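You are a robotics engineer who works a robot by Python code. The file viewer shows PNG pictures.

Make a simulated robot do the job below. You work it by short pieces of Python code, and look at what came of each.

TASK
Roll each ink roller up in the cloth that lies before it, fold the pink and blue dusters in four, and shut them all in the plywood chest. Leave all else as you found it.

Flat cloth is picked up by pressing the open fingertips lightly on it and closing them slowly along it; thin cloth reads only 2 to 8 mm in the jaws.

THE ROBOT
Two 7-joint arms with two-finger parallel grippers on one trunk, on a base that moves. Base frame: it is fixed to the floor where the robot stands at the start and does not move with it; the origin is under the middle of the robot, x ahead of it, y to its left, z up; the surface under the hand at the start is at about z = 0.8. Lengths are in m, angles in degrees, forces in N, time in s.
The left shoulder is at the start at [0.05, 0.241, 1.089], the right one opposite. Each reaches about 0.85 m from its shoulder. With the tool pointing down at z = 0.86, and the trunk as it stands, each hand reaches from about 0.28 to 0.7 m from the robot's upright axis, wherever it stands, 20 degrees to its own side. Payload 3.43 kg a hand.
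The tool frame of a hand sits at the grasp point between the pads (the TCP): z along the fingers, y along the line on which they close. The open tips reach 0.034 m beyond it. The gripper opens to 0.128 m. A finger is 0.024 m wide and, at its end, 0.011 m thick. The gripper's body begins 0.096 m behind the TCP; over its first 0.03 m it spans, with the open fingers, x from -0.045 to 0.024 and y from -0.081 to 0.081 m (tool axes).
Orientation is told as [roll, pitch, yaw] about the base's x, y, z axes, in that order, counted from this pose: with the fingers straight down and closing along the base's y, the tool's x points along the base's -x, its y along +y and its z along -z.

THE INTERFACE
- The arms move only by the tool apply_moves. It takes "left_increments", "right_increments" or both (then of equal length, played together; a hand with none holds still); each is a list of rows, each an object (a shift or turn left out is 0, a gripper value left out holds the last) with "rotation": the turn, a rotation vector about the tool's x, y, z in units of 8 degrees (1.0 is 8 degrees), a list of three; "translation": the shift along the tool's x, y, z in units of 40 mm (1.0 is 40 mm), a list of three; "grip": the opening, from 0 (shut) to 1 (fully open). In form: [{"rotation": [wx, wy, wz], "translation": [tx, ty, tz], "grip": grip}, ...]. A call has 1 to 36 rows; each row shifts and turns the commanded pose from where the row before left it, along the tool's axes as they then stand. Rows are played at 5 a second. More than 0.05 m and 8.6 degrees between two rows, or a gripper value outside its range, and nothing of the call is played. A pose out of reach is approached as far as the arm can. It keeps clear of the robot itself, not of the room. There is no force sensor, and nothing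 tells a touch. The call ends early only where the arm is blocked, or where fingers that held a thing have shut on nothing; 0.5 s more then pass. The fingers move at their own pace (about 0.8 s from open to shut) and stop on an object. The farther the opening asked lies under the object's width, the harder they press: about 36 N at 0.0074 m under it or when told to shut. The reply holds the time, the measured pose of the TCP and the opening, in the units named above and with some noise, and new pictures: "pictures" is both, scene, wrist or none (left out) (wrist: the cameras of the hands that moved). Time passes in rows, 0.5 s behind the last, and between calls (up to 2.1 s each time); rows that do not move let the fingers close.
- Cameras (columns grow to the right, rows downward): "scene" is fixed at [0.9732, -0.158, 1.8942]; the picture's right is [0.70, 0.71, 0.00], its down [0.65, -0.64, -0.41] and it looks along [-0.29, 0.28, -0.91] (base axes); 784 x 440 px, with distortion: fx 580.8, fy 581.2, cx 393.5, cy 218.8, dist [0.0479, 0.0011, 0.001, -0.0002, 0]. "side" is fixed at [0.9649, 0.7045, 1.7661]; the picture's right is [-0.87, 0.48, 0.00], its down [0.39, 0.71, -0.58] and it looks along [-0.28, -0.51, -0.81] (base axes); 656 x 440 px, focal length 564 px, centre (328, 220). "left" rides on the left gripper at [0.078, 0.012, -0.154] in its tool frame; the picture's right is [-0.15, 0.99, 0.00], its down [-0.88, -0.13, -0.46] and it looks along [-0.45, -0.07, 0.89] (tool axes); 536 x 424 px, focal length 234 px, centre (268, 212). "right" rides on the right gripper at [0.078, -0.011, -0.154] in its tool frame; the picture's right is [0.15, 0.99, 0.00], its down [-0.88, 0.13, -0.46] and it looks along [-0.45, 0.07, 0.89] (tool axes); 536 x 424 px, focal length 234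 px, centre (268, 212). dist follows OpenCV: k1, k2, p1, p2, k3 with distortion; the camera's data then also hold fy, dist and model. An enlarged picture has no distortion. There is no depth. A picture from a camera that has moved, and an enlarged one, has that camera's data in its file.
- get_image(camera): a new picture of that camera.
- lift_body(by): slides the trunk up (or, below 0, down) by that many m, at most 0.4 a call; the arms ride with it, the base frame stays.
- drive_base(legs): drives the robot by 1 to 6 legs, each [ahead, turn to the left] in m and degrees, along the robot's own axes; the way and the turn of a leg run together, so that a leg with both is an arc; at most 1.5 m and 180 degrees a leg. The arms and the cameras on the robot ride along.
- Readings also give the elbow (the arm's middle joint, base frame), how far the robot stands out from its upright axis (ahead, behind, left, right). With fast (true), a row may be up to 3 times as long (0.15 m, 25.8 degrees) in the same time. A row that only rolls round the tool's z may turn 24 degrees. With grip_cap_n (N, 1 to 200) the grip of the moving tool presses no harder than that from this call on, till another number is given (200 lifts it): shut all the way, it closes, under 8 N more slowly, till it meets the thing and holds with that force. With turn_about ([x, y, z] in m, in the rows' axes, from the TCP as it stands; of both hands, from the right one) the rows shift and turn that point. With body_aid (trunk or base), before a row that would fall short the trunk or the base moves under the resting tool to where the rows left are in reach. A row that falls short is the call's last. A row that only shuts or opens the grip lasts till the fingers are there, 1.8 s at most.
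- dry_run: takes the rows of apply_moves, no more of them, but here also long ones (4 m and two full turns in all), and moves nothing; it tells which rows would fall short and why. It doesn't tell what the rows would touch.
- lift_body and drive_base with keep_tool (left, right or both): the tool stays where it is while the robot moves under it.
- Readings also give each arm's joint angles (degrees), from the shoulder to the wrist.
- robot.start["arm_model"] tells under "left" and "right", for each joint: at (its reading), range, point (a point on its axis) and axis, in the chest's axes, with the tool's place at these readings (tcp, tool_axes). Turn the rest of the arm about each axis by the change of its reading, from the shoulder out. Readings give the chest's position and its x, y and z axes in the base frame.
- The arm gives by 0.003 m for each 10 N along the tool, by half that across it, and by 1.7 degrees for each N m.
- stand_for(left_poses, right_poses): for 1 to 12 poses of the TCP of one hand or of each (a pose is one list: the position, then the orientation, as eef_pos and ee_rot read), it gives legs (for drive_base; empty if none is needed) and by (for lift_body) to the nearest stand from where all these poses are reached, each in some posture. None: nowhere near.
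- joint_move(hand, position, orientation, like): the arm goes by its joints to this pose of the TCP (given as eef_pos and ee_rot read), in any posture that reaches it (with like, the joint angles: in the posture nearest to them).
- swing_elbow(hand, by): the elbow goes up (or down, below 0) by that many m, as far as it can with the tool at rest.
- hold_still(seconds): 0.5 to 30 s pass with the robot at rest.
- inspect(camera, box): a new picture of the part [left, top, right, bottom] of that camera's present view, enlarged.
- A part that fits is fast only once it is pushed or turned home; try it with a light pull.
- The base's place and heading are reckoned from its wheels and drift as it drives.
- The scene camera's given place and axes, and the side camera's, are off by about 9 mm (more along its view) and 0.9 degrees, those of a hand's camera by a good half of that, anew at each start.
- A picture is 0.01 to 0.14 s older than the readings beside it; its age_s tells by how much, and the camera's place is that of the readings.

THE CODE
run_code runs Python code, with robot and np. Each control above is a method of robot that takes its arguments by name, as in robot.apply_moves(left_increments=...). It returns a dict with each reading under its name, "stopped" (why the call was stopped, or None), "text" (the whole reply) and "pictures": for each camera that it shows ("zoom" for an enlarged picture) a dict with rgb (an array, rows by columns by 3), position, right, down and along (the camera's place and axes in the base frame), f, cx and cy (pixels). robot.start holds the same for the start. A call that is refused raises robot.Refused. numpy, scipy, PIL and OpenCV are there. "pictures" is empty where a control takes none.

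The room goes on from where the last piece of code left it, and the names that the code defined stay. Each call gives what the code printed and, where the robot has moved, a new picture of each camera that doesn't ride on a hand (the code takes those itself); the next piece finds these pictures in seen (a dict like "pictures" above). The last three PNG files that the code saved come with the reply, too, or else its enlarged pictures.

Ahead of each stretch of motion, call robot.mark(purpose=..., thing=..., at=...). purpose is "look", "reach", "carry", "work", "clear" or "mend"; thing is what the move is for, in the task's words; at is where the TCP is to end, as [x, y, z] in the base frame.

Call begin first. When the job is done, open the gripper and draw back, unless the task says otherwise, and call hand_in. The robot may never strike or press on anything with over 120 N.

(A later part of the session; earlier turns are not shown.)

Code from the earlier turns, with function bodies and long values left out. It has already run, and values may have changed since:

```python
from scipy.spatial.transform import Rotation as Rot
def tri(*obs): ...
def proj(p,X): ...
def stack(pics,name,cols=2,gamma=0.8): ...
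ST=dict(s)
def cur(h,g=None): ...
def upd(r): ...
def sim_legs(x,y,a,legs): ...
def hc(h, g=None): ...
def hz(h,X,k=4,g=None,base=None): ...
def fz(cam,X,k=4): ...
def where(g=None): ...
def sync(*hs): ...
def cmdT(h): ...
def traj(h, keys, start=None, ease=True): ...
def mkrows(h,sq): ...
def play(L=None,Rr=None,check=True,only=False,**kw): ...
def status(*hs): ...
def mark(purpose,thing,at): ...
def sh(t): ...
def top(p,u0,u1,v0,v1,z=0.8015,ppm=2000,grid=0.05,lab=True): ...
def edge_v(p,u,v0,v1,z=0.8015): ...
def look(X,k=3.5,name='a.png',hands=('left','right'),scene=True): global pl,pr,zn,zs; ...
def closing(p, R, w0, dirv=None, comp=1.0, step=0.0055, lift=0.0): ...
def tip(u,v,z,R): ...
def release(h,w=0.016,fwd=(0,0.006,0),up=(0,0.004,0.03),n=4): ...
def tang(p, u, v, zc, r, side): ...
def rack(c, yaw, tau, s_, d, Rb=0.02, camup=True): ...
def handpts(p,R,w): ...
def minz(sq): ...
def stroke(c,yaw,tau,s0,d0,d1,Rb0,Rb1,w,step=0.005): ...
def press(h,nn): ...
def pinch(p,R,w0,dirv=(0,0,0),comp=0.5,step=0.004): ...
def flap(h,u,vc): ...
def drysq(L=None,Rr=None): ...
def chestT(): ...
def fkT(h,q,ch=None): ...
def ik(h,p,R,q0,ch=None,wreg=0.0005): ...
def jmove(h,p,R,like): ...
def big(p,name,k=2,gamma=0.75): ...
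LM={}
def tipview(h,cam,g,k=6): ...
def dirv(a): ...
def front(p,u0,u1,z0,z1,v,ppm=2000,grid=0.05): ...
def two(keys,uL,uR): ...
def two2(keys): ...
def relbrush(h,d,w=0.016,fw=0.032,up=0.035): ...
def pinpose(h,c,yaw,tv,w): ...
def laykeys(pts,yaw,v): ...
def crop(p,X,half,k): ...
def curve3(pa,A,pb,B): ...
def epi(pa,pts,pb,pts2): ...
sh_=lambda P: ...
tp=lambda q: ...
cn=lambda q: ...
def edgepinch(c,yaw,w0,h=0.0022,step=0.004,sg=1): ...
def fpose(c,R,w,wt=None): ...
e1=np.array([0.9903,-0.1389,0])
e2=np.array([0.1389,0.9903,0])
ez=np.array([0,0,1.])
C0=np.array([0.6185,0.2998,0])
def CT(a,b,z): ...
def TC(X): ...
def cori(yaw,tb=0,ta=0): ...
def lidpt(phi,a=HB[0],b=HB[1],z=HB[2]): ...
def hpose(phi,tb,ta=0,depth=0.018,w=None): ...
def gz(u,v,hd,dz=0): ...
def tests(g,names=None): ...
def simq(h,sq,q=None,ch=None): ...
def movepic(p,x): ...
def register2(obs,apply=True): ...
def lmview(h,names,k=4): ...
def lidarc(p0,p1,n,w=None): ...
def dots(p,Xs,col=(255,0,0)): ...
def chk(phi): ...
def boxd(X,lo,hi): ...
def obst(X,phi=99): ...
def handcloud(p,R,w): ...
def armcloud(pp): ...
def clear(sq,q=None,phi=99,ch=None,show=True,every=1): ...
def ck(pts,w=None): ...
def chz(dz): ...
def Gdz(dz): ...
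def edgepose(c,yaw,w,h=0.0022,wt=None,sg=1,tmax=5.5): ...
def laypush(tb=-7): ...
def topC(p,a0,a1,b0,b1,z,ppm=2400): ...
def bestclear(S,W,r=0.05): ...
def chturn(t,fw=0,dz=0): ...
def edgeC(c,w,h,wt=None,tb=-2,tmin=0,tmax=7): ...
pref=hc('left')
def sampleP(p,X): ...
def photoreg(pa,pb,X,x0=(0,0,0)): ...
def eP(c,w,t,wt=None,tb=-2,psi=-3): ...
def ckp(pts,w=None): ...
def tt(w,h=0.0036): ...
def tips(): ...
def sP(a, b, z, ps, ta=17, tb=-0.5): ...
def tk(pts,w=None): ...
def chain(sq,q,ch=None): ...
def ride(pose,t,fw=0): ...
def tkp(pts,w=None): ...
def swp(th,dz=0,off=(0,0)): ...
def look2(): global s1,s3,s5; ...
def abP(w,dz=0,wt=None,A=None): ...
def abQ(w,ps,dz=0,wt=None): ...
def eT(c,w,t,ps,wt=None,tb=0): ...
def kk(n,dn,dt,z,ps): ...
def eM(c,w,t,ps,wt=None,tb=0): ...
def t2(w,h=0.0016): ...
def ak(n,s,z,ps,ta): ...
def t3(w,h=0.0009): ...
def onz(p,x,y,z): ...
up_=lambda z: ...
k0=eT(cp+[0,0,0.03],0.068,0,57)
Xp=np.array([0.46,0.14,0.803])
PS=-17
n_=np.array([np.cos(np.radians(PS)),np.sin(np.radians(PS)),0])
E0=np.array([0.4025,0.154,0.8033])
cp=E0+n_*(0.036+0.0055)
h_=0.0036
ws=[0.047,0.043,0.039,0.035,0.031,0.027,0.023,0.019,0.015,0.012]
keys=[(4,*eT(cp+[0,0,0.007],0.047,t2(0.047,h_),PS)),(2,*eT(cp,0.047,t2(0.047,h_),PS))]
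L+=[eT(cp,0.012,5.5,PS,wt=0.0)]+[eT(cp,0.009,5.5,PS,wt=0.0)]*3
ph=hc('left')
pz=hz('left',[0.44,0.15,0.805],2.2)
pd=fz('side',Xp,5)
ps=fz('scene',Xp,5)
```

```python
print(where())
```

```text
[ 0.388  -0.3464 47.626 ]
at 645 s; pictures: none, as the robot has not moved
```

```python
q0=np.array(ST['left_joint angles'],float)
LEG=(0.16,-28)
def plan(u,v,z,tv,tu,show=False):
    keys=tkp([(4,0.462,0.137,0.86,-17,0,10),(4,0.49,0.14,0.93,-14,0,12),(5,0.46,0.22,1.02,0,tv/2,(12+tu)/2),(6,u,v,z,20,tv,tu)],0.0)
    L=traj('left',keys);Q,e,m,EL=chain(L,q0)
    o=clear(L,show=False);res=[min(x[k] for x in o) for k in range(3)]
    rr=[]
    for f in np.linspace(0,1,15):
        pr=ride(L[-1],LEG[1]*f,LEG[0]*f);ch=chturn(LEG[1]*f,LEG[0]*f)
        o2=clear([pr],Q[-1],99.8,ch,show=False)[0];rr.append(o2[:3])
    rr=np.array(rr);pe=ride(L[-1],LEG[1],LEG[0])
    print((u,v,z,tv,tu),'ik %.1f'%e,'m',m.round(),'q',Q[-1].round(),'el',EL[-1].round(2),'lift',np.round(res,3),'ride',rr.min(0).round(3),'end',TC(pe[0]+pe[1][:,2]*0.034).round(3))
    return L,Q,pe
for a_ in [(0.40,0.355,1.085,0,20),(0.40,0.355,1.085,0,30),(0.40,0.355,1.085,10,25),(0.41,0.36,1.085,5,30),(0.38,0.355,1.085,5,25)]:
    plan(*a_)
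```

```text
(0.4, 0.355, 1.085, 0, 20) ik 0.0 m [75. 76. 62. 26. 66. 17. 65.] q [  95.   69.  -68.   78.   93.  -98. -107.] el [0.12 0.14 1.2 ] lift [0.15  0.103 0.164] ride [0.043 0.079 0.149] end [0.231 0.088 1.085]
(0.4, 0.355, 1.085, 0, 30) ik 0.0 m [80. 69. 62. 26. 64. 29. 64.] q [  90.   78.  -65.   86.   98.  -86. -108.] el [0.08 0.12 1.19] lift [0.15  0.109 0.164] ride [0.061 0.077 0.147] end [0.231 0.088 1.085]
(0.4, 0.355, 1.085, 10, 25) ik 0.0 m [78. 70. 62. 26. 70. 26. 65.] q [ 92.  76. -67.  94.  86. -89. -98.] el [0.08 0.12 1.2 ] lift [0.15  0.109 0.164] ride [0.045 0.055 0.146] end [0.231 0.088 1.085]
(0.41, 0.36, 1.085, 5, 30) ik 0.0 m [80. 69. 62. 26. 67. 29. 65.] q [  90.   77.  -66.   90.   93.  -84. -103.] el [0.08 0.12 1.19] lift [0.15  0.109 0.164] ride [0.052 0.068 0.146] end [0.242 0.089 1.085]
(0.38, 0.355, 1.085, 5, 25) ik 0.0 m [78. 69. 62. 26. 68. 24. 65.] q [  92.   78.  -66.   89.   92.  -91. -105.] el [0.08 0.12 1.2 ] lift [0.15  0.108 0.164] ride [0.059 0.073 0.147] end [0.212 0.095 1.085]
at 645 s; pictures: none, as the robot has not moved
```

```python
keys=tkp([(5,0.462,0.137,0.86,-17,0,10),(5,0.485,0.14,0.935,-14,0,12),(6,0.46,0.215,1.025,0,0,20),(7,0.40,0.355,1.085,20,0,28)],0.0)
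L=traj('left',keys)
mark('carry','pink duster',L[-1][0])
r=play(L)
Xh=np.array([0.41,0.36,1.03])
ph=hc('left');pd=fz('side',Xh,3);ps=fz('scene',Xh,3)
stack([ph,pd,ps],'a.png',2,gamma=0.7)
```

```text
left [0.3851 0.35   1.1141] err mm [ 0.1  0.4 -0.9] deg [ 0.1 -0.2 -0.1] w 0.0043 elbow [0.08 0.12 1.19] q [  89   76  -63   85   96  -89 -108]
at 650 s; pictures: scene, side, a.png
```

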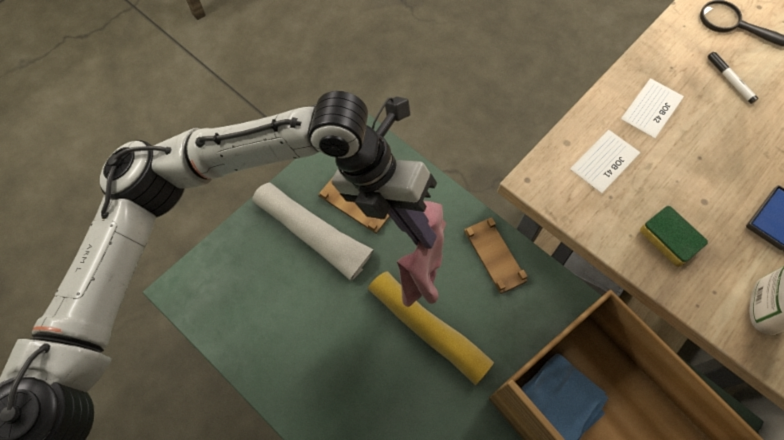

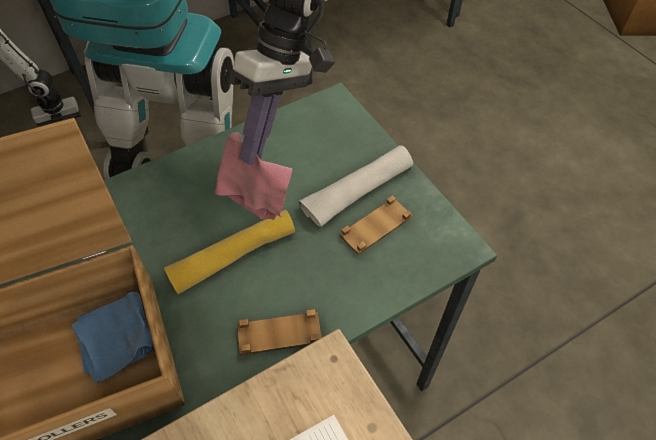

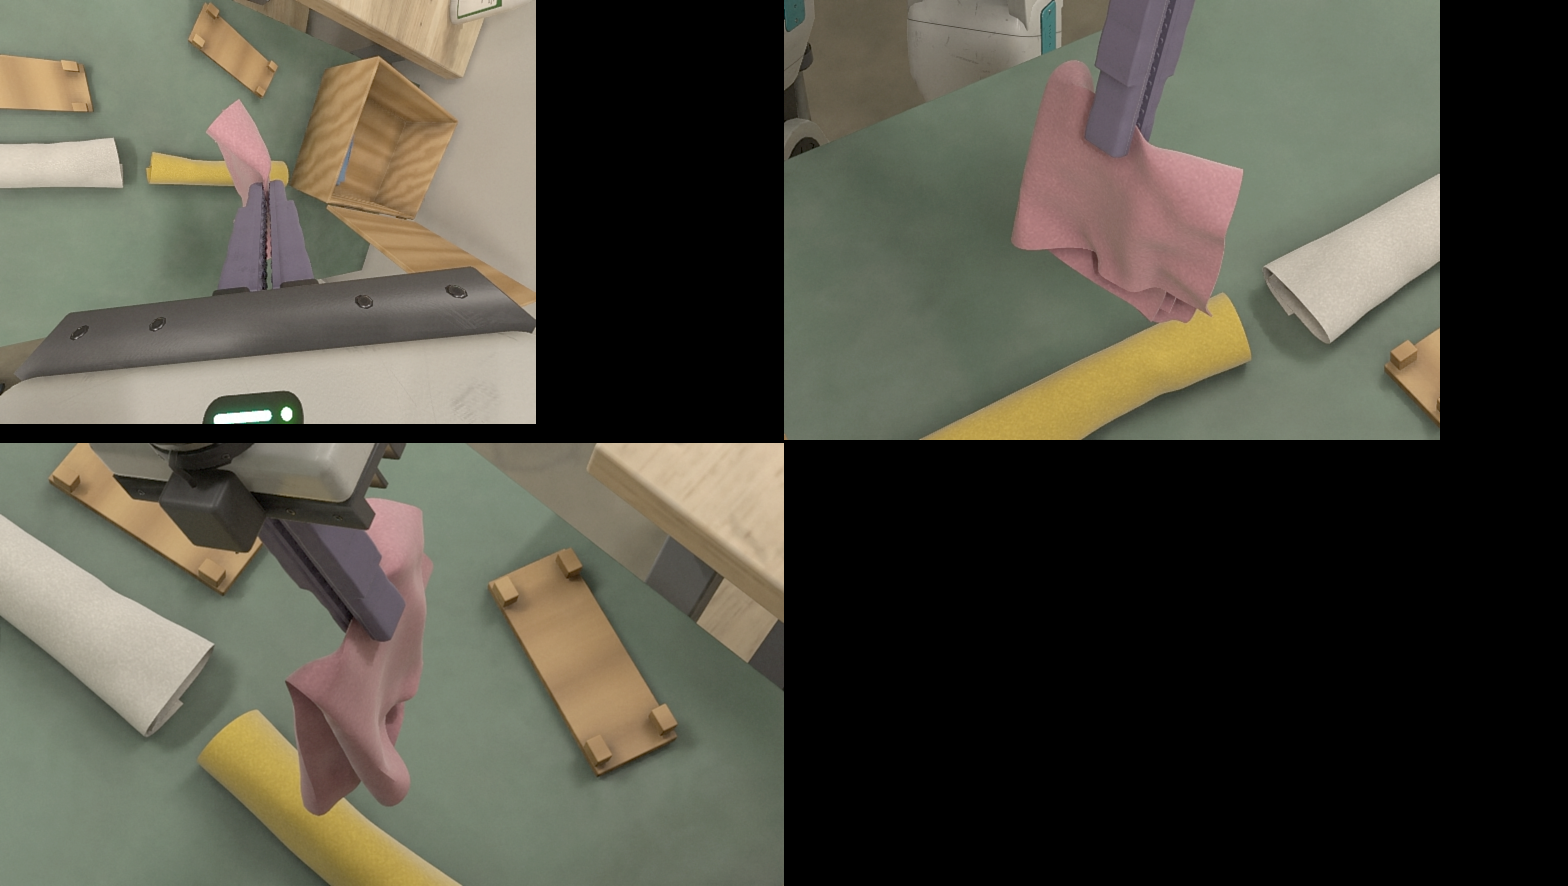

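```python
p_,R_=cur('left');Xt=p_+R_[:,2]*0.03
a1=hz('left',Xt+[0,0,-0.01],4);a2=fz('side',Xt+[0,0,-0.04],5);a3=fz('scene',Xt+[0,0,-0.05],3.5);a4=fz('side',Xt,6)
stack([a1,a2,a3,a4],'a.png',2,gamma=0.7)
print(upd(robot.get_image(camera='left'))['left_width'])
```

```text
Traceback (most recent call last):
  File "code276", line 4, in <module>
    print(upd(robot.get_image(camera='left'))['left_width'])
          ~~~~~~~~~~~~~~~~~~~~~~~~~~~~~~~~~~~^^^^^^^^^^^^^^
KeyError: 'left_width'
at 650 s; pictures: a.png
```

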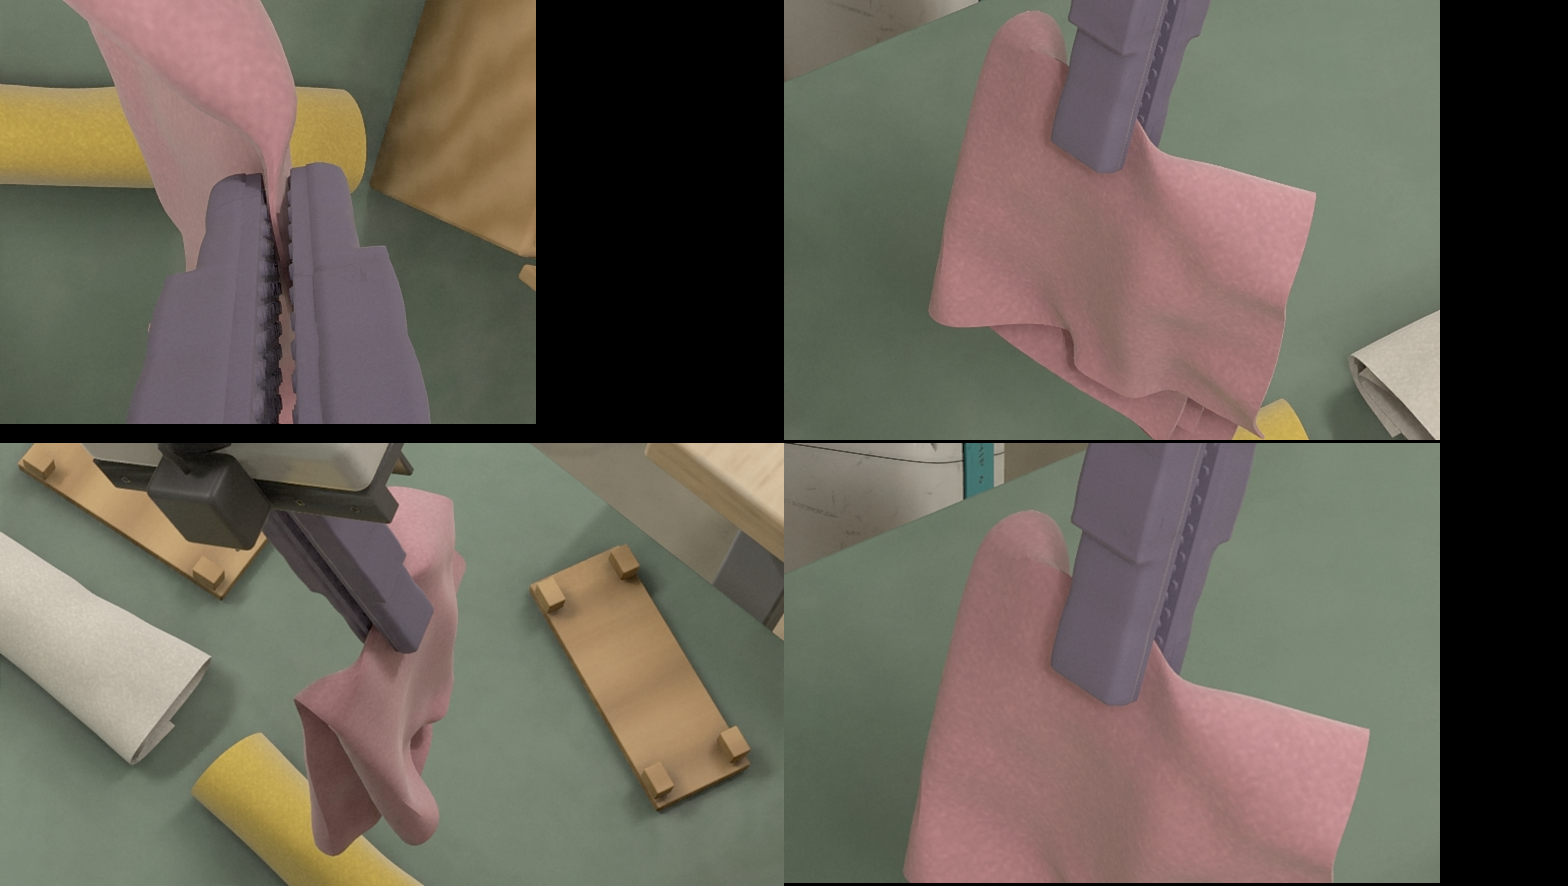

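```python
a2=fz('side',Xt+[-0.02,0.03,-0.10],6);a3=fz('scene',Xt+[0,0.0,-0.08],4)
b2=fz('side',Xt+[0,0,-0.06],3.5);b1=hz('left',Xt+[-0.01,0.03,-0.06],2.5)
stack([a2,a3,b2,b1],'a.png',2,gamma=0.7)
print(Xt,ST['left_width'])
```

```text
[0.3984 0.3548 1.0877] 0.0043
at 650 s; pictures: a.png
```

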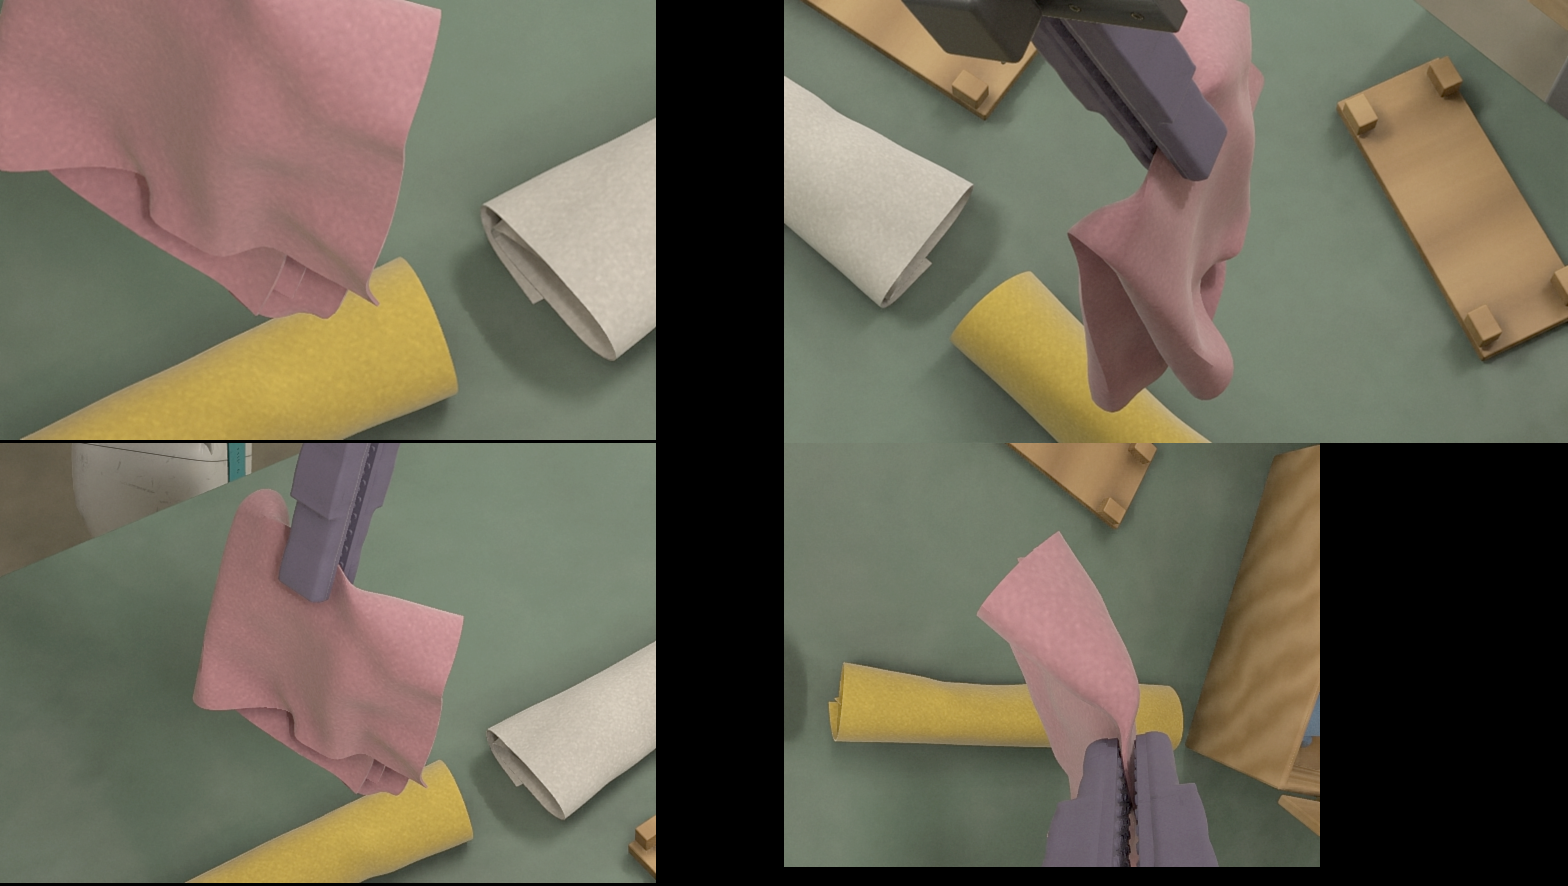

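```python
F,e_=tri((b2,197,262),(a3,1212-784,398));print('fold1 end top half',F.round(3),np.round(e_,4))
X4,e_=tri((a2,378,305),(a3,1262-784,80));print('#4',X4.round(3),np.round(e_,4))
X4b,e_=tri((a2,378,305),(b1,1018-784,558-443));print('#4b',X4b.round(3),np.round(e_,4))
X2,e_=tri((a2,441,10),(b1,978-784,613-443));print('fold2 far end?',X2.round(3),np.round(e_,4))
X2,e_=tri((a2,441,10),(b1,1058-784,533-443));print('fold2 far end?',X2.round(3),np.round(e_,4))
X5,e_=tri((a2,404,153),(b1,1058-784,533-443));print('shoulder?',X5.round(3),np.round(e_,4))
for nm,px in [('#3',(262,317)),('#2',(282,315)),('#1',(330,316))]:
    print(nm)
    for z in (1.0,0.99,0.98,0.97,0.96,0.95,0.94):
        X=onz(a2,*px,z);print('  ',X.round(3),'dF %.3f dTip %.3f d4 %.3f'%(np.linalg.norm(X-F),np.linalg.norm(X-Xt),np.linalg.norm(X-X4)),'scene px',proj(a3,X)[0].round(),'hand px',proj(b1,X)[0].round())
```

```text
fold1 end top half [0.455 0.315 0.987] [0.0004 0.0004]
#4 [0.384 0.428 1.003] [0.0014 0.0014]
#4b [0.382 0.42  0.991] [0.0006 0.0006]
fold2 far end? [0.346 0.397 1.074] [0.0011 0.0011]
fold2 far end? [0.356 0.419 1.102] [0.0012 0.0012]
shoulder? [0.373 0.425 1.059] [0.0011 0.0011]
#3
   [0.414 0.414 1.   ] dF 0.108 dTip 0.107 d4 0.034 scene px [512. 154.] hand px [308. 143.]
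   [0.412 0.407 0.99 ] dF 0.102 dTip 0.111 d4 0.037 scene px [495. 171.] hand px [292. 157.]
   [0.409 0.4   0.98 ] dF 0.097 dTip 0.117 d4 0.044 scene px [478. 187.] hand px [277. 171.]
   [0.407 0.393 0.97 ] dF 0.094 dTip 0.124 d4 0.053 scene px [461. 203.] hand px [264. 183.]
   [0.404 0.387 0.96 ] dF 0.092 dTip 0.132 d4 0.063 scene px [444. 218.] hand px [251. 195.]
   [0.402 0.38  0.95 ] dF 0.092 dTip 0.140 d4 0.074 scene px [428. 234.] hand px [238. 206.]
   [0.4   0.373 0.94 ] dF 0.094 dTip 0.149 d4 0.085 scene px [412. 249.] hand px [227. 216.]
#2
   [0.409 0.416 1.   ] dF 0.112 dTip 0.107 d4 0.028 scene px [506. 143.] hand px [298. 136.]
   [0.406 0.409 0.99 ] dF 0.106 dTip 0.112 d4 0.032 scene px [489. 159.] hand px [282. 150.]
   [0.404 0.402 0.98 ] dF 0.102 dTip 0.118 d4 0.040 scene px [472. 175.] hand px [268. 164.]
   [0.402 0.396 0.97 ] dF 0.099 dTip 0.125 d4 0.050 scene px [455. 191.] hand px [254. 177.]
   [0.399 0.389 0.96 ] dF 0.097 dTip 0.132 d4 0.060 scene px [438. 207.] hand px [241. 189.]
   [0.397 0.382 0.95 ] dF 0.097 dTip 0.140 d4 0.071 scene px [422. 222.] hand px [229. 200.]
   [0.394 0.376 0.94 ] dF 0.098 dTip 0.149 d4 0.083 scene px [406. 237.] hand px [217. 210.]
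#1
   [0.398 0.423 1.   ] dF 0.123 dTip 0.111 d4 0.015 scene px [497. 115.] hand px [276. 113.]
   [0.395 0.416 0.99 ] dF 0.118 dTip 0.115 d4 0.021 scene px [479. 131.] hand px [260. 128.]
   [0.393 0.41  0.98 ] dF 0.114 dTip 0.121 d4 0.031 scene px [462. 146.] hand px [245. 143.]
   [0.39  0.403 0.97 ] dF 0.111 dTip 0.127 d4 0.042 scene px [446. 162.] hand px [232. 156.]
   [0.387 0.396 0.96 ] dF 0.110 dTip 0.135 d4 0.054 scene px [429. 177.] hand px [219. 169.]
   [0.385 0.39  0.95 ] dF 0.110 dTip 0.143 d4 0.065 scene px [413. 192.] hand px [207. 181.]
   [0.382 0.383 0.94 ] dF 0.111 dTip 0.151 d4 0.077 scene px [397. 207.] hand px [195. 192.]
at 650 s; pictures: none, as the robot has not moved
```

```python
print(np.round(sim_legs(*where(),[(0.16,-27.6)]),3))
pe=ride((*cmdT('left')[:2],0),-27.6,0.16)
mark('carry','pink duster',pe[0])
r=upd(robot.drive_base(legs=[[0.16,-27.6]]));sync('left','right')
print(r.get('stopped'),where());status('left')
p_,R_=cur('left');print(TC(p_+R_[:,2]*0.034).round(3))
print({k:np.round(v,3) for k,v in LM.items()})
p1=hc('left');stack([p1,pref],'b.png',2)
```

```text
[ 0.52  -0.258 20.026]
None [ 0.5138 -0.2561 19.426 ]
left [0.8367 0.3547 1.1133] err mm [0. 0. 0.] deg [0. 0. 0.] w 0.0043 elbow [0.47 0.3  1.19] q [  89   76  -63   85   96  -89 -108]
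[0.225 0.085 1.083]
{'rA': array([0.114, 0.383, 0.818]), 'rB': array([0.108, 0.432, 0.82 ]), 'rC': array([0.23 , 0.449, 0.82 ]), 'rD': array([0.236, 0.4  , 0.82 ]), 'bA': array([0.389, 0.523, 0.821]), 'bC': array([0.522, 0.523, 0.821]), 'bD': array([0.504, 0.478, 0.82 ]), 'chestNR': array([0.945, 0.255, 0.8  ]), 'c1': array([0.638, 0.022, 0.802]), 'c2': array([0.846, 0.116, 0.808]), 'tabR': array([1.   , 0.006, 0.8  ]), 'NL': array([0.618, 0.3  , 0.94 ]), 'FL': array([0.654, 0.556, 0.941]), 'NLf': array([0.619, 0.3  , 0.8  ]), 'FLf': array([0.654, 0.555, 0.8  ]), 'NR': array([0.945, 0.254, 0.94 ]), 'FR': array([0.981, 0.51 , 0.94 ]), 'hR': array([0.861, 0.491, 0.941])}
at 654 s; pictures: scene, side, b.png
```

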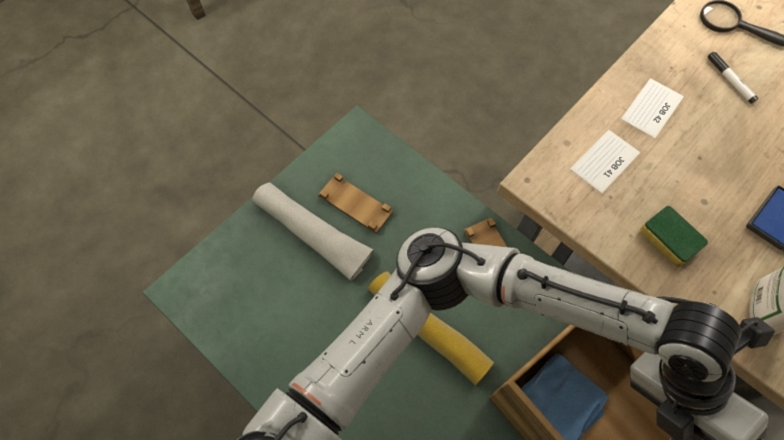

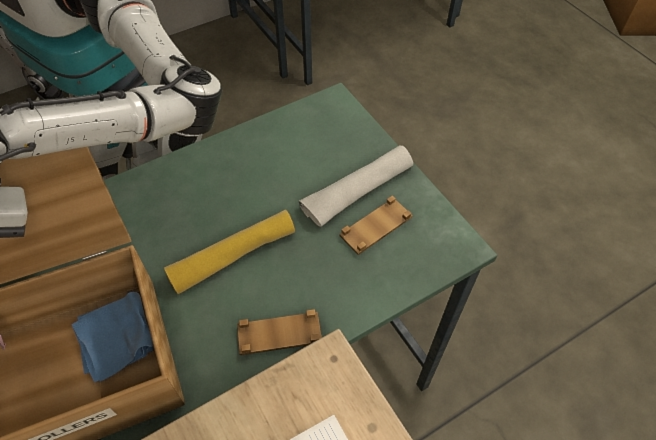

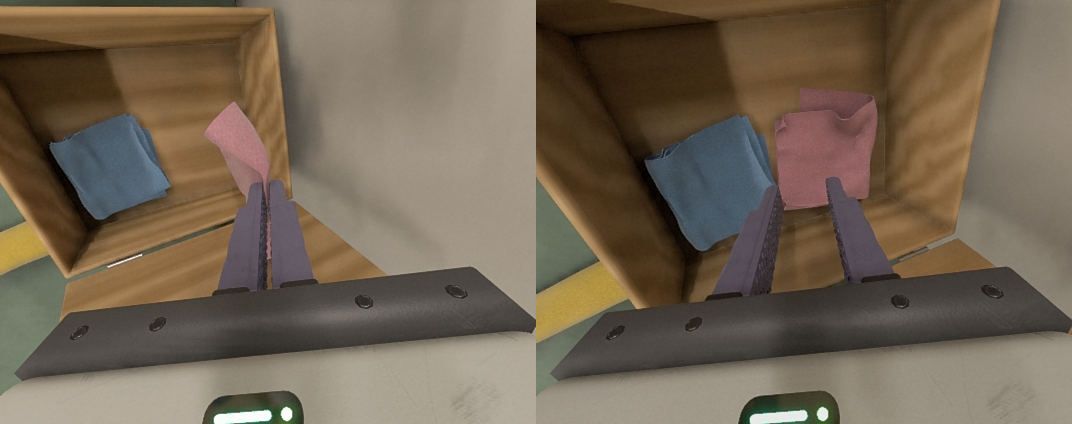

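```python
LM['rNL']=CT(0,0,0.9325);LM['rNR']=CT(0.3295,0,0.9325);LM['rFR']=CT(0.3295,0.2585,0.9325)
LM['fFR']=CT(0.3195,0.2485,0.809);LM['iFR']=CT(0.3195,0.2485,0.9325);LM['iNL']=CT(0.01,0.01,0.9325)
pp=lmview('left',['rNL','rNR','rFR','fFR'],6)
A_,B_=np.meshgrid(np.arange(0.015,0.158,0.002),np.arange(0.02,0.19,0.002));X=C0+A_.reshape(-1,1)*e1+B_.reshape(-1,1)*e2+0.812*ez
stack([topC(pref,0,0.33,0,0.26,0.812),topC(p1,0,0.33,0,0.26,0.812)],'b.png',2)
```

```text
at 654 s; pictures: a.png, b.png
```

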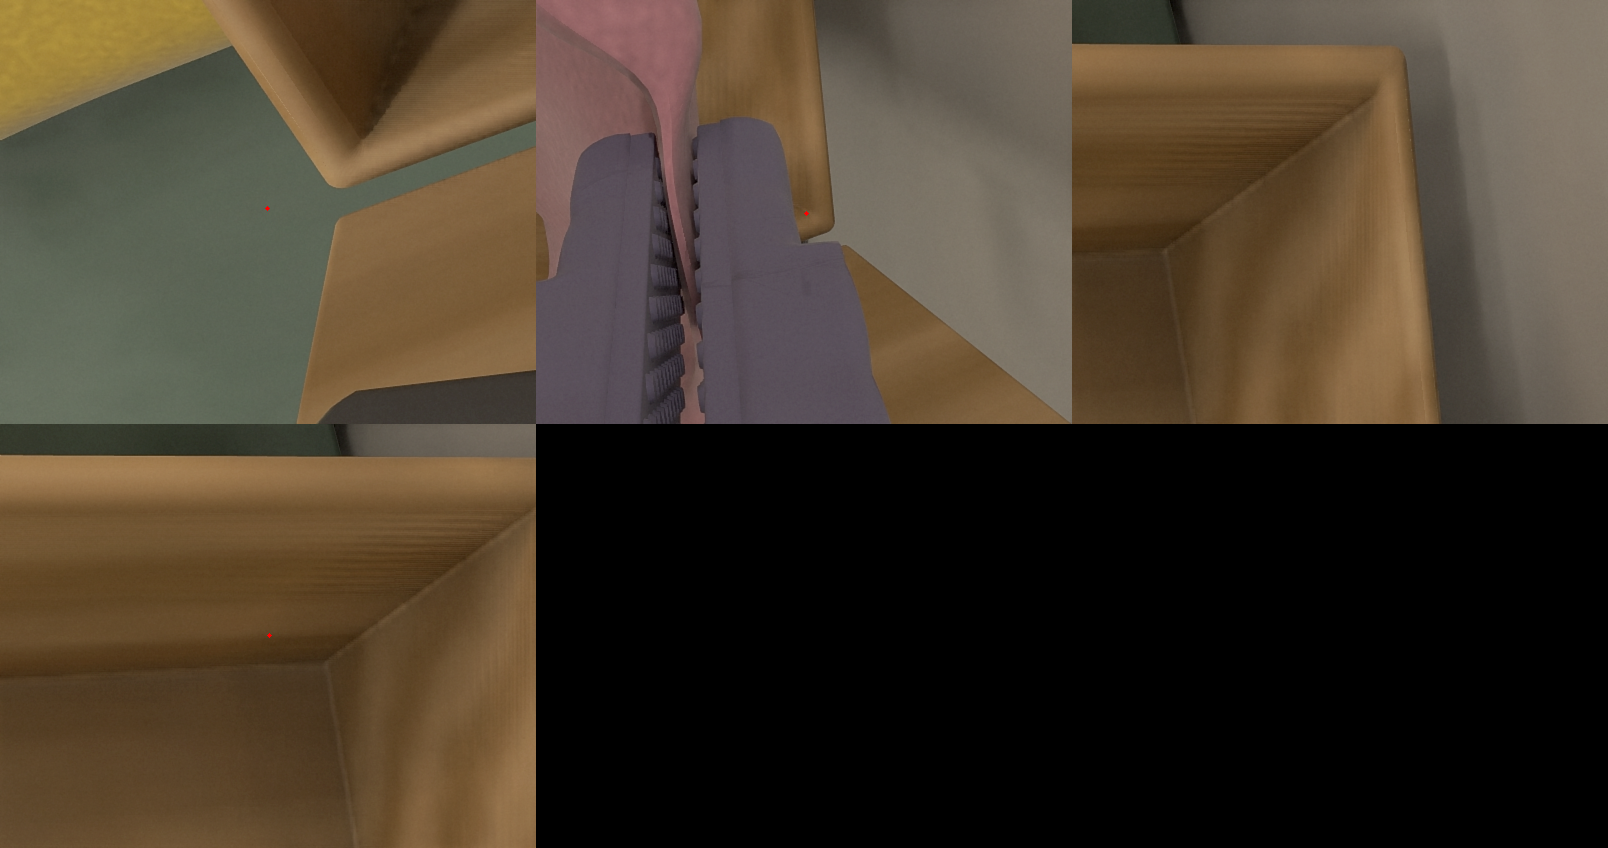

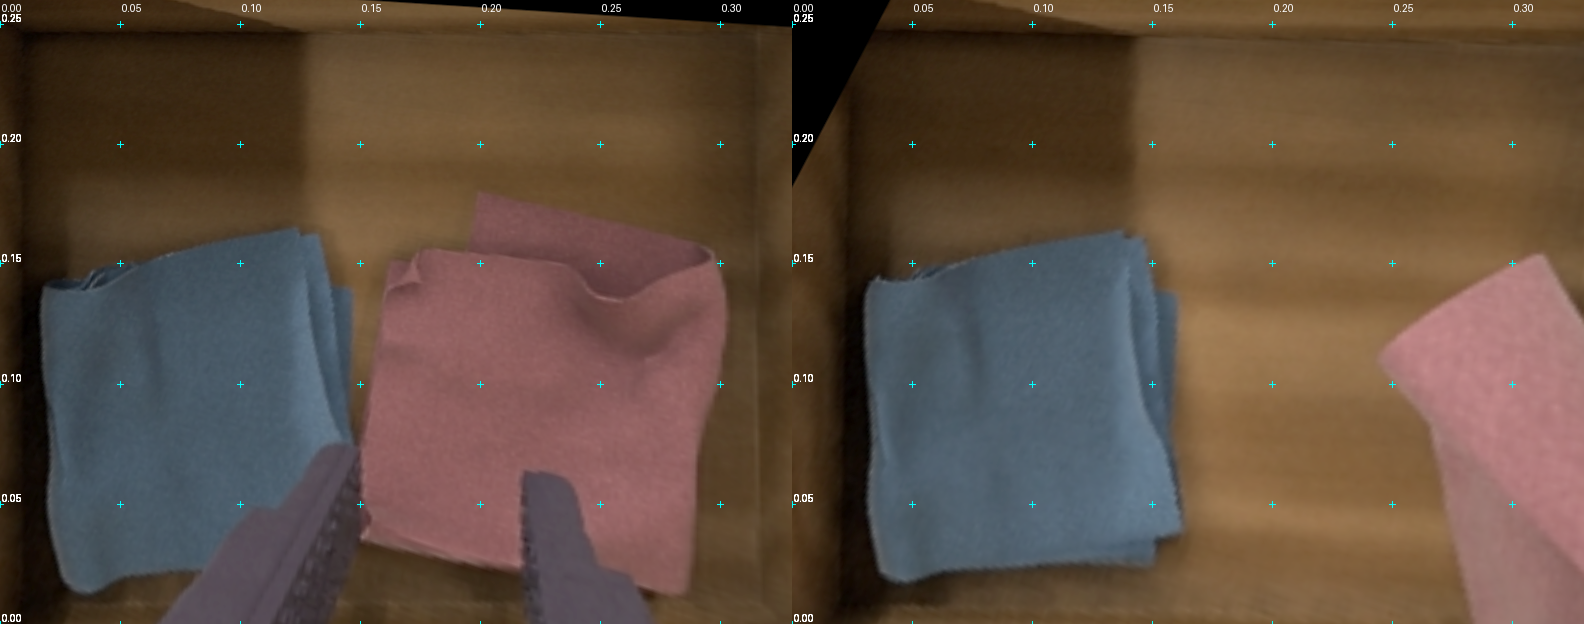

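```python
g=register2([(pp[0],334,192,LM['rNL']),(pp[1],836-536,229,LM['rNR']),(pp[2],1405-1072,47,LM['rFR']),(pp[3],326,662-424,LM['fFR'])])
p1=hc('left');stack([topC(pref,0,0.33,0,0.26,0.812),topC(p1,0,0.33,0,0.26,0.812)],'b.png',2)
p_,R_=cur('left');print(TC(p_+R_[:,2]*0.034).round(3),Rot.from_matrix(cori(-90,0,28).T@R_).as_rotvec(degrees=True).round(1))
q0=np.array(ST['left_joint angles'],float)
def lay(bc=0.088,tb=0):
    keys=ckp([(5,0.25,bc,0.99,0,tb,30),(4,0.28,bc,0.945,0,tb,35),(4,0.268,bc,0.905,0,tb,33),(5,0.222,bc,0.86,0,tb,22),(5,0.183,bc,0.831,0,tb,5)],0.0)
    L=traj('left',keys);Q,e,m,EL=chain(L,q0);print(e,m.round());clear(L,phi=99.8,every=3);return L
L=lay()
```

```text
resid mm [0.5 0.6 0.8 1.1] turn 1.05
base [ 0.5138 -0.2561 19.426 ] -> [ 0.5145 -0.2549 20.4806]
[0.213 0.091 1.083] [-0.1  0.5 -0.9]
6.355573742512422e-06 [83. 70. 68. 57. 67. 28. 59.]
2 arm 0.049 hand-lid 0.078 hand-wall 0.113 ik 0.0 [  83.   77.  -66.   87.   96.  -79. -108.] [0.45 0.3  1.18]
5 arm 0.039 hand-lid 0.068 hand-wall 0.072 ik 0.0 [  76.   75.  -69.   86.   96.  -68. -110.] [0.46 0.3  1.17]
8 arm 0.033 hand-lid 0.061 hand-wall 0.036 ik 0.0 [  72.   74.  -70.   86.   97.  -59. -112.] [0.46 0.3  1.16]
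11 arm 0.031 hand-lid 0.057 hand-wall 0.038 ik 0.0 [  69.   75.  -72.   85.   97.  -56. -113.] [0.46 0.3  1.15]
14 arm 0.030 hand-lid 0.053 hand-wall 0.057 ik 0.0 [  67.   75.  -73.   85.   96.  -56. -113.] [0.46 0.29 1.15]
17 arm 0.029 hand-lid 0.050 hand-wall 0.051 ik 0.0 [  68.   74.  -75.   85.   93.  -62. -111.] [0.46 0.29 1.15]
20 arm 0.022 hand-lid 0.048 hand-wall 0.044 ik 0.0 [  70.   70.  -78.   81.   88.  -73. -109.] [0.49 0.29 1.15]
22 arm 0.018 hand-lid 0.048 hand-wall 0.041 ik 0.0 [  71.   67.  -79.   78.   86.  -77. -108.] [0.5  0.29 1.14]
MIN arm 0.018 hand-lid 0.048 hand-wall 0.033
at 654 s; pictures: b.png
```

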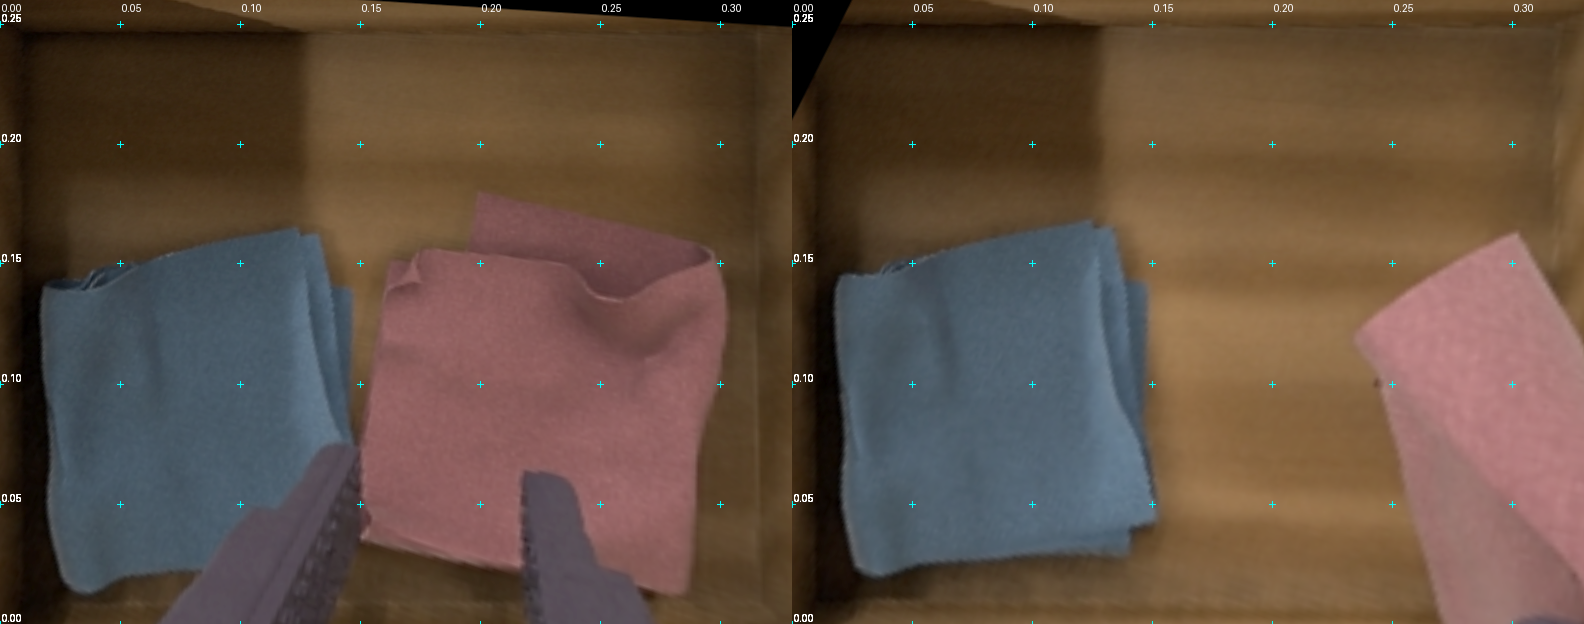

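```python
bc=0.092
L=traj('left',ckp([(6,0.25,bc,0.995,0,0,31),(5,0.283,bc,0.945,0,0,36)],0.0))
mark('carry','pink duster',L[-1][0])
r=play(L)
p_,R_=cur('left');Xt=p_+R_[:,2]*0.034
ph=hc('left');pz=hz('left',Xt+[0,0.01,-0.06],2);pd=fz('side',Xt+[0,0,-0.06],3)
stack([ph,pz,pd],'a.png',3,gamma=0.7)
```

```text
left [0.8909 0.3544 0.9727] err mm [-0.8  0.   0.2] deg [ 0.2 -0.   0.1] w 0.0043 elbow [0.46 0.3  1.16] q [  69   74  -68   85   97  -58 -113]
at 658 s; pictures: scene, side, a.png
```

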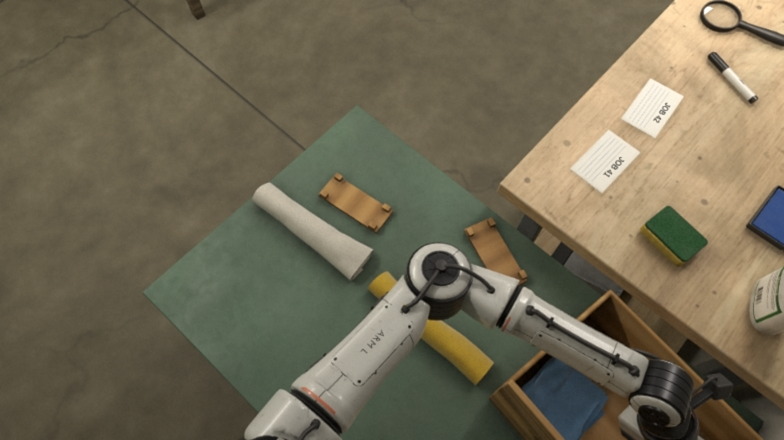

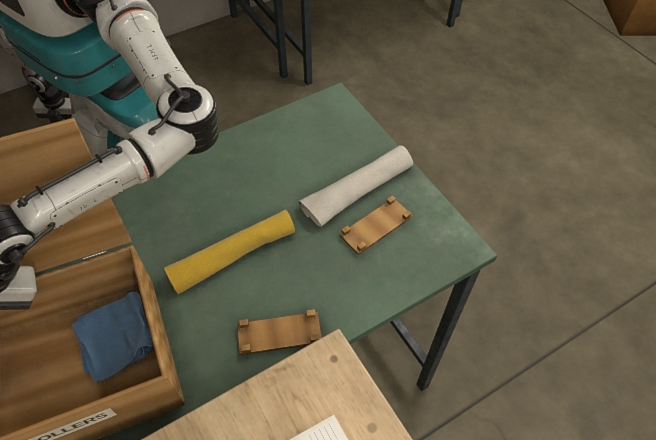

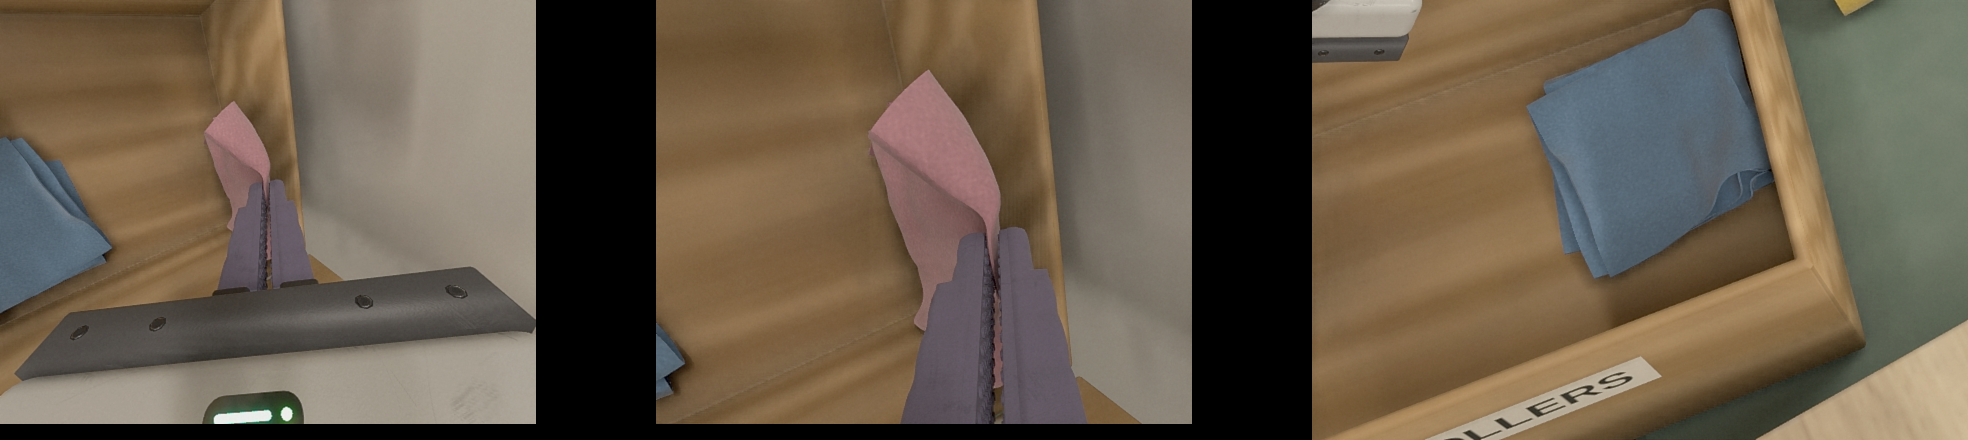

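```python
L=traj('left',ckp([(4,0.27,bc,0.915,0,0,34),(5,0.228,bc,0.872,0,0,24),(5,0.19,bc,0.838,0,0,12)],0.0))
o=clear(L,phi=99.8,every=14)
mark('carry','pink duster',L[-1][0])
r=play(L)
p_,R_=cur('left');Xt=p_+R_[:,2]*0.034
ph=hc('left');pz=hz('left',CT(0.235,0.1,0.815),1.6);pd=fz('side',Xt+[0,0,-0.01],3)
stack([ph,pz,pd,topC(ph,0.1,0.33,0,0.2,0.812)],'a.png',2,gamma=0.7)
```

```text
13 arm 0.026 hand-lid 0.052 hand-wall 0.045 ik 0.0 [  67.   71.  -75.   81.   88.  -71. -110.] [0.48 0.29 1.14]
MIN arm 0.026 hand-lid 0.052 hand-wall 0.033
left [0.8115 0.3659 0.872 ] err mm [-0.9  0.4  0.7] deg [-0.1  0.2  0.1] w 0.0043 elbow [0.48 0.29 1.15] q [  68   72  -76   81   88  -71 -110]
at 661 s; pictures: scene, side, a.png
```

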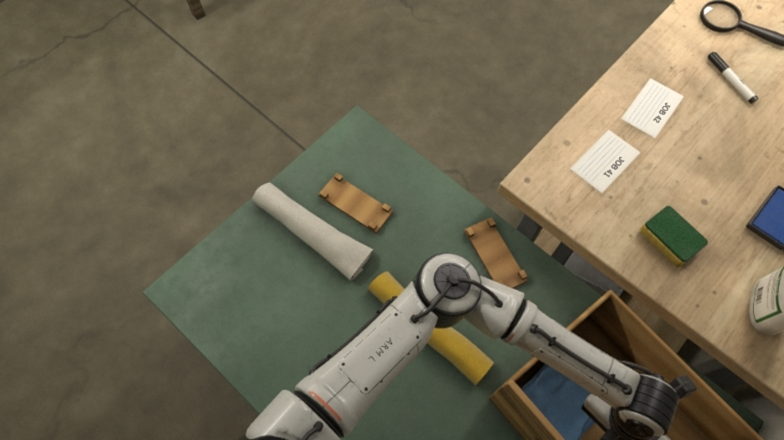

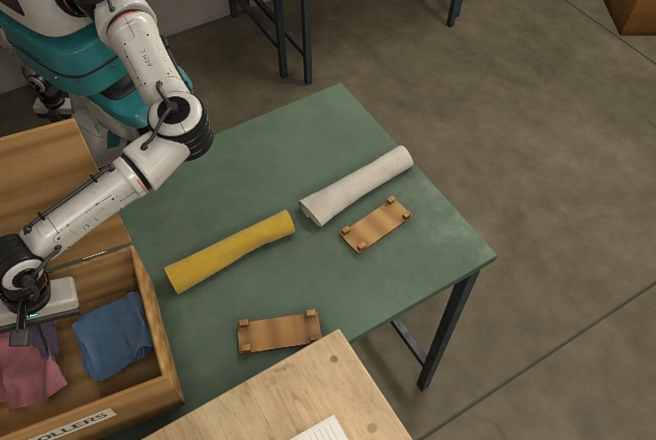

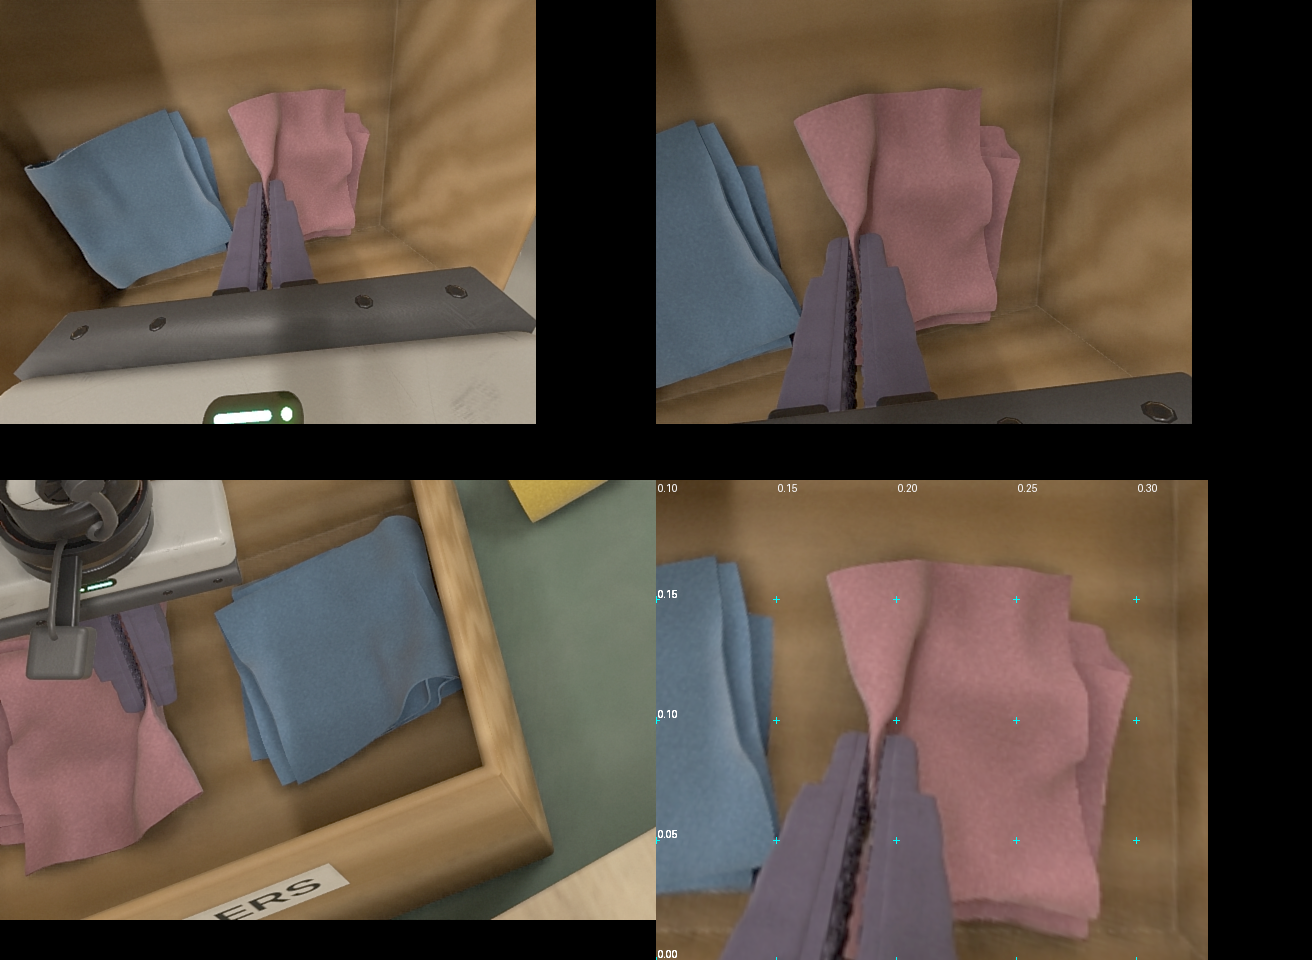

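```python
L=traj('left',ckp([(2,0.187,bc,0.831,0,0,11)],0.0)+ckp([(4,0.168,bc,0.833,0,0,11)],0.05)+ckp([(5,0.185,bc+0.012,0.91,0,0,14)],0.05))
o=clear(L,phi=99.8,every=14)
mark('clear','pink duster',L[-1][0])
r=play(L)
ph=hc('left');pz=hz('left',CT(0.275,0.135,0.815),5);pd=fz('side',CT(0.22,0.12,0.815),5)
stack([ph,pz,pd,topC(ph,0.1,0.33,0,0.2,0.812)],'a.png',2,gamma=0.7)
```

```text
10 arm 0.042 hand-lid 0.076 hand-wall 0.082 ik 0.0 [  74.   74.  -72.   82.   91.  -79. -112.] [0.46 0.3  1.16]
MIN arm 0.025 hand-lid 0.051 hand-wall 0.041
left [0.8073 0.3777 0.9439] err mm [-0.7 -0.5  0.9] deg [0.  0.1 0.1] w 0.0504 elbow [0.46 0.3  1.16] q [  73   74  -71   82   90  -80 -112]
at 664 s; pictures: scene, side, a.png
```

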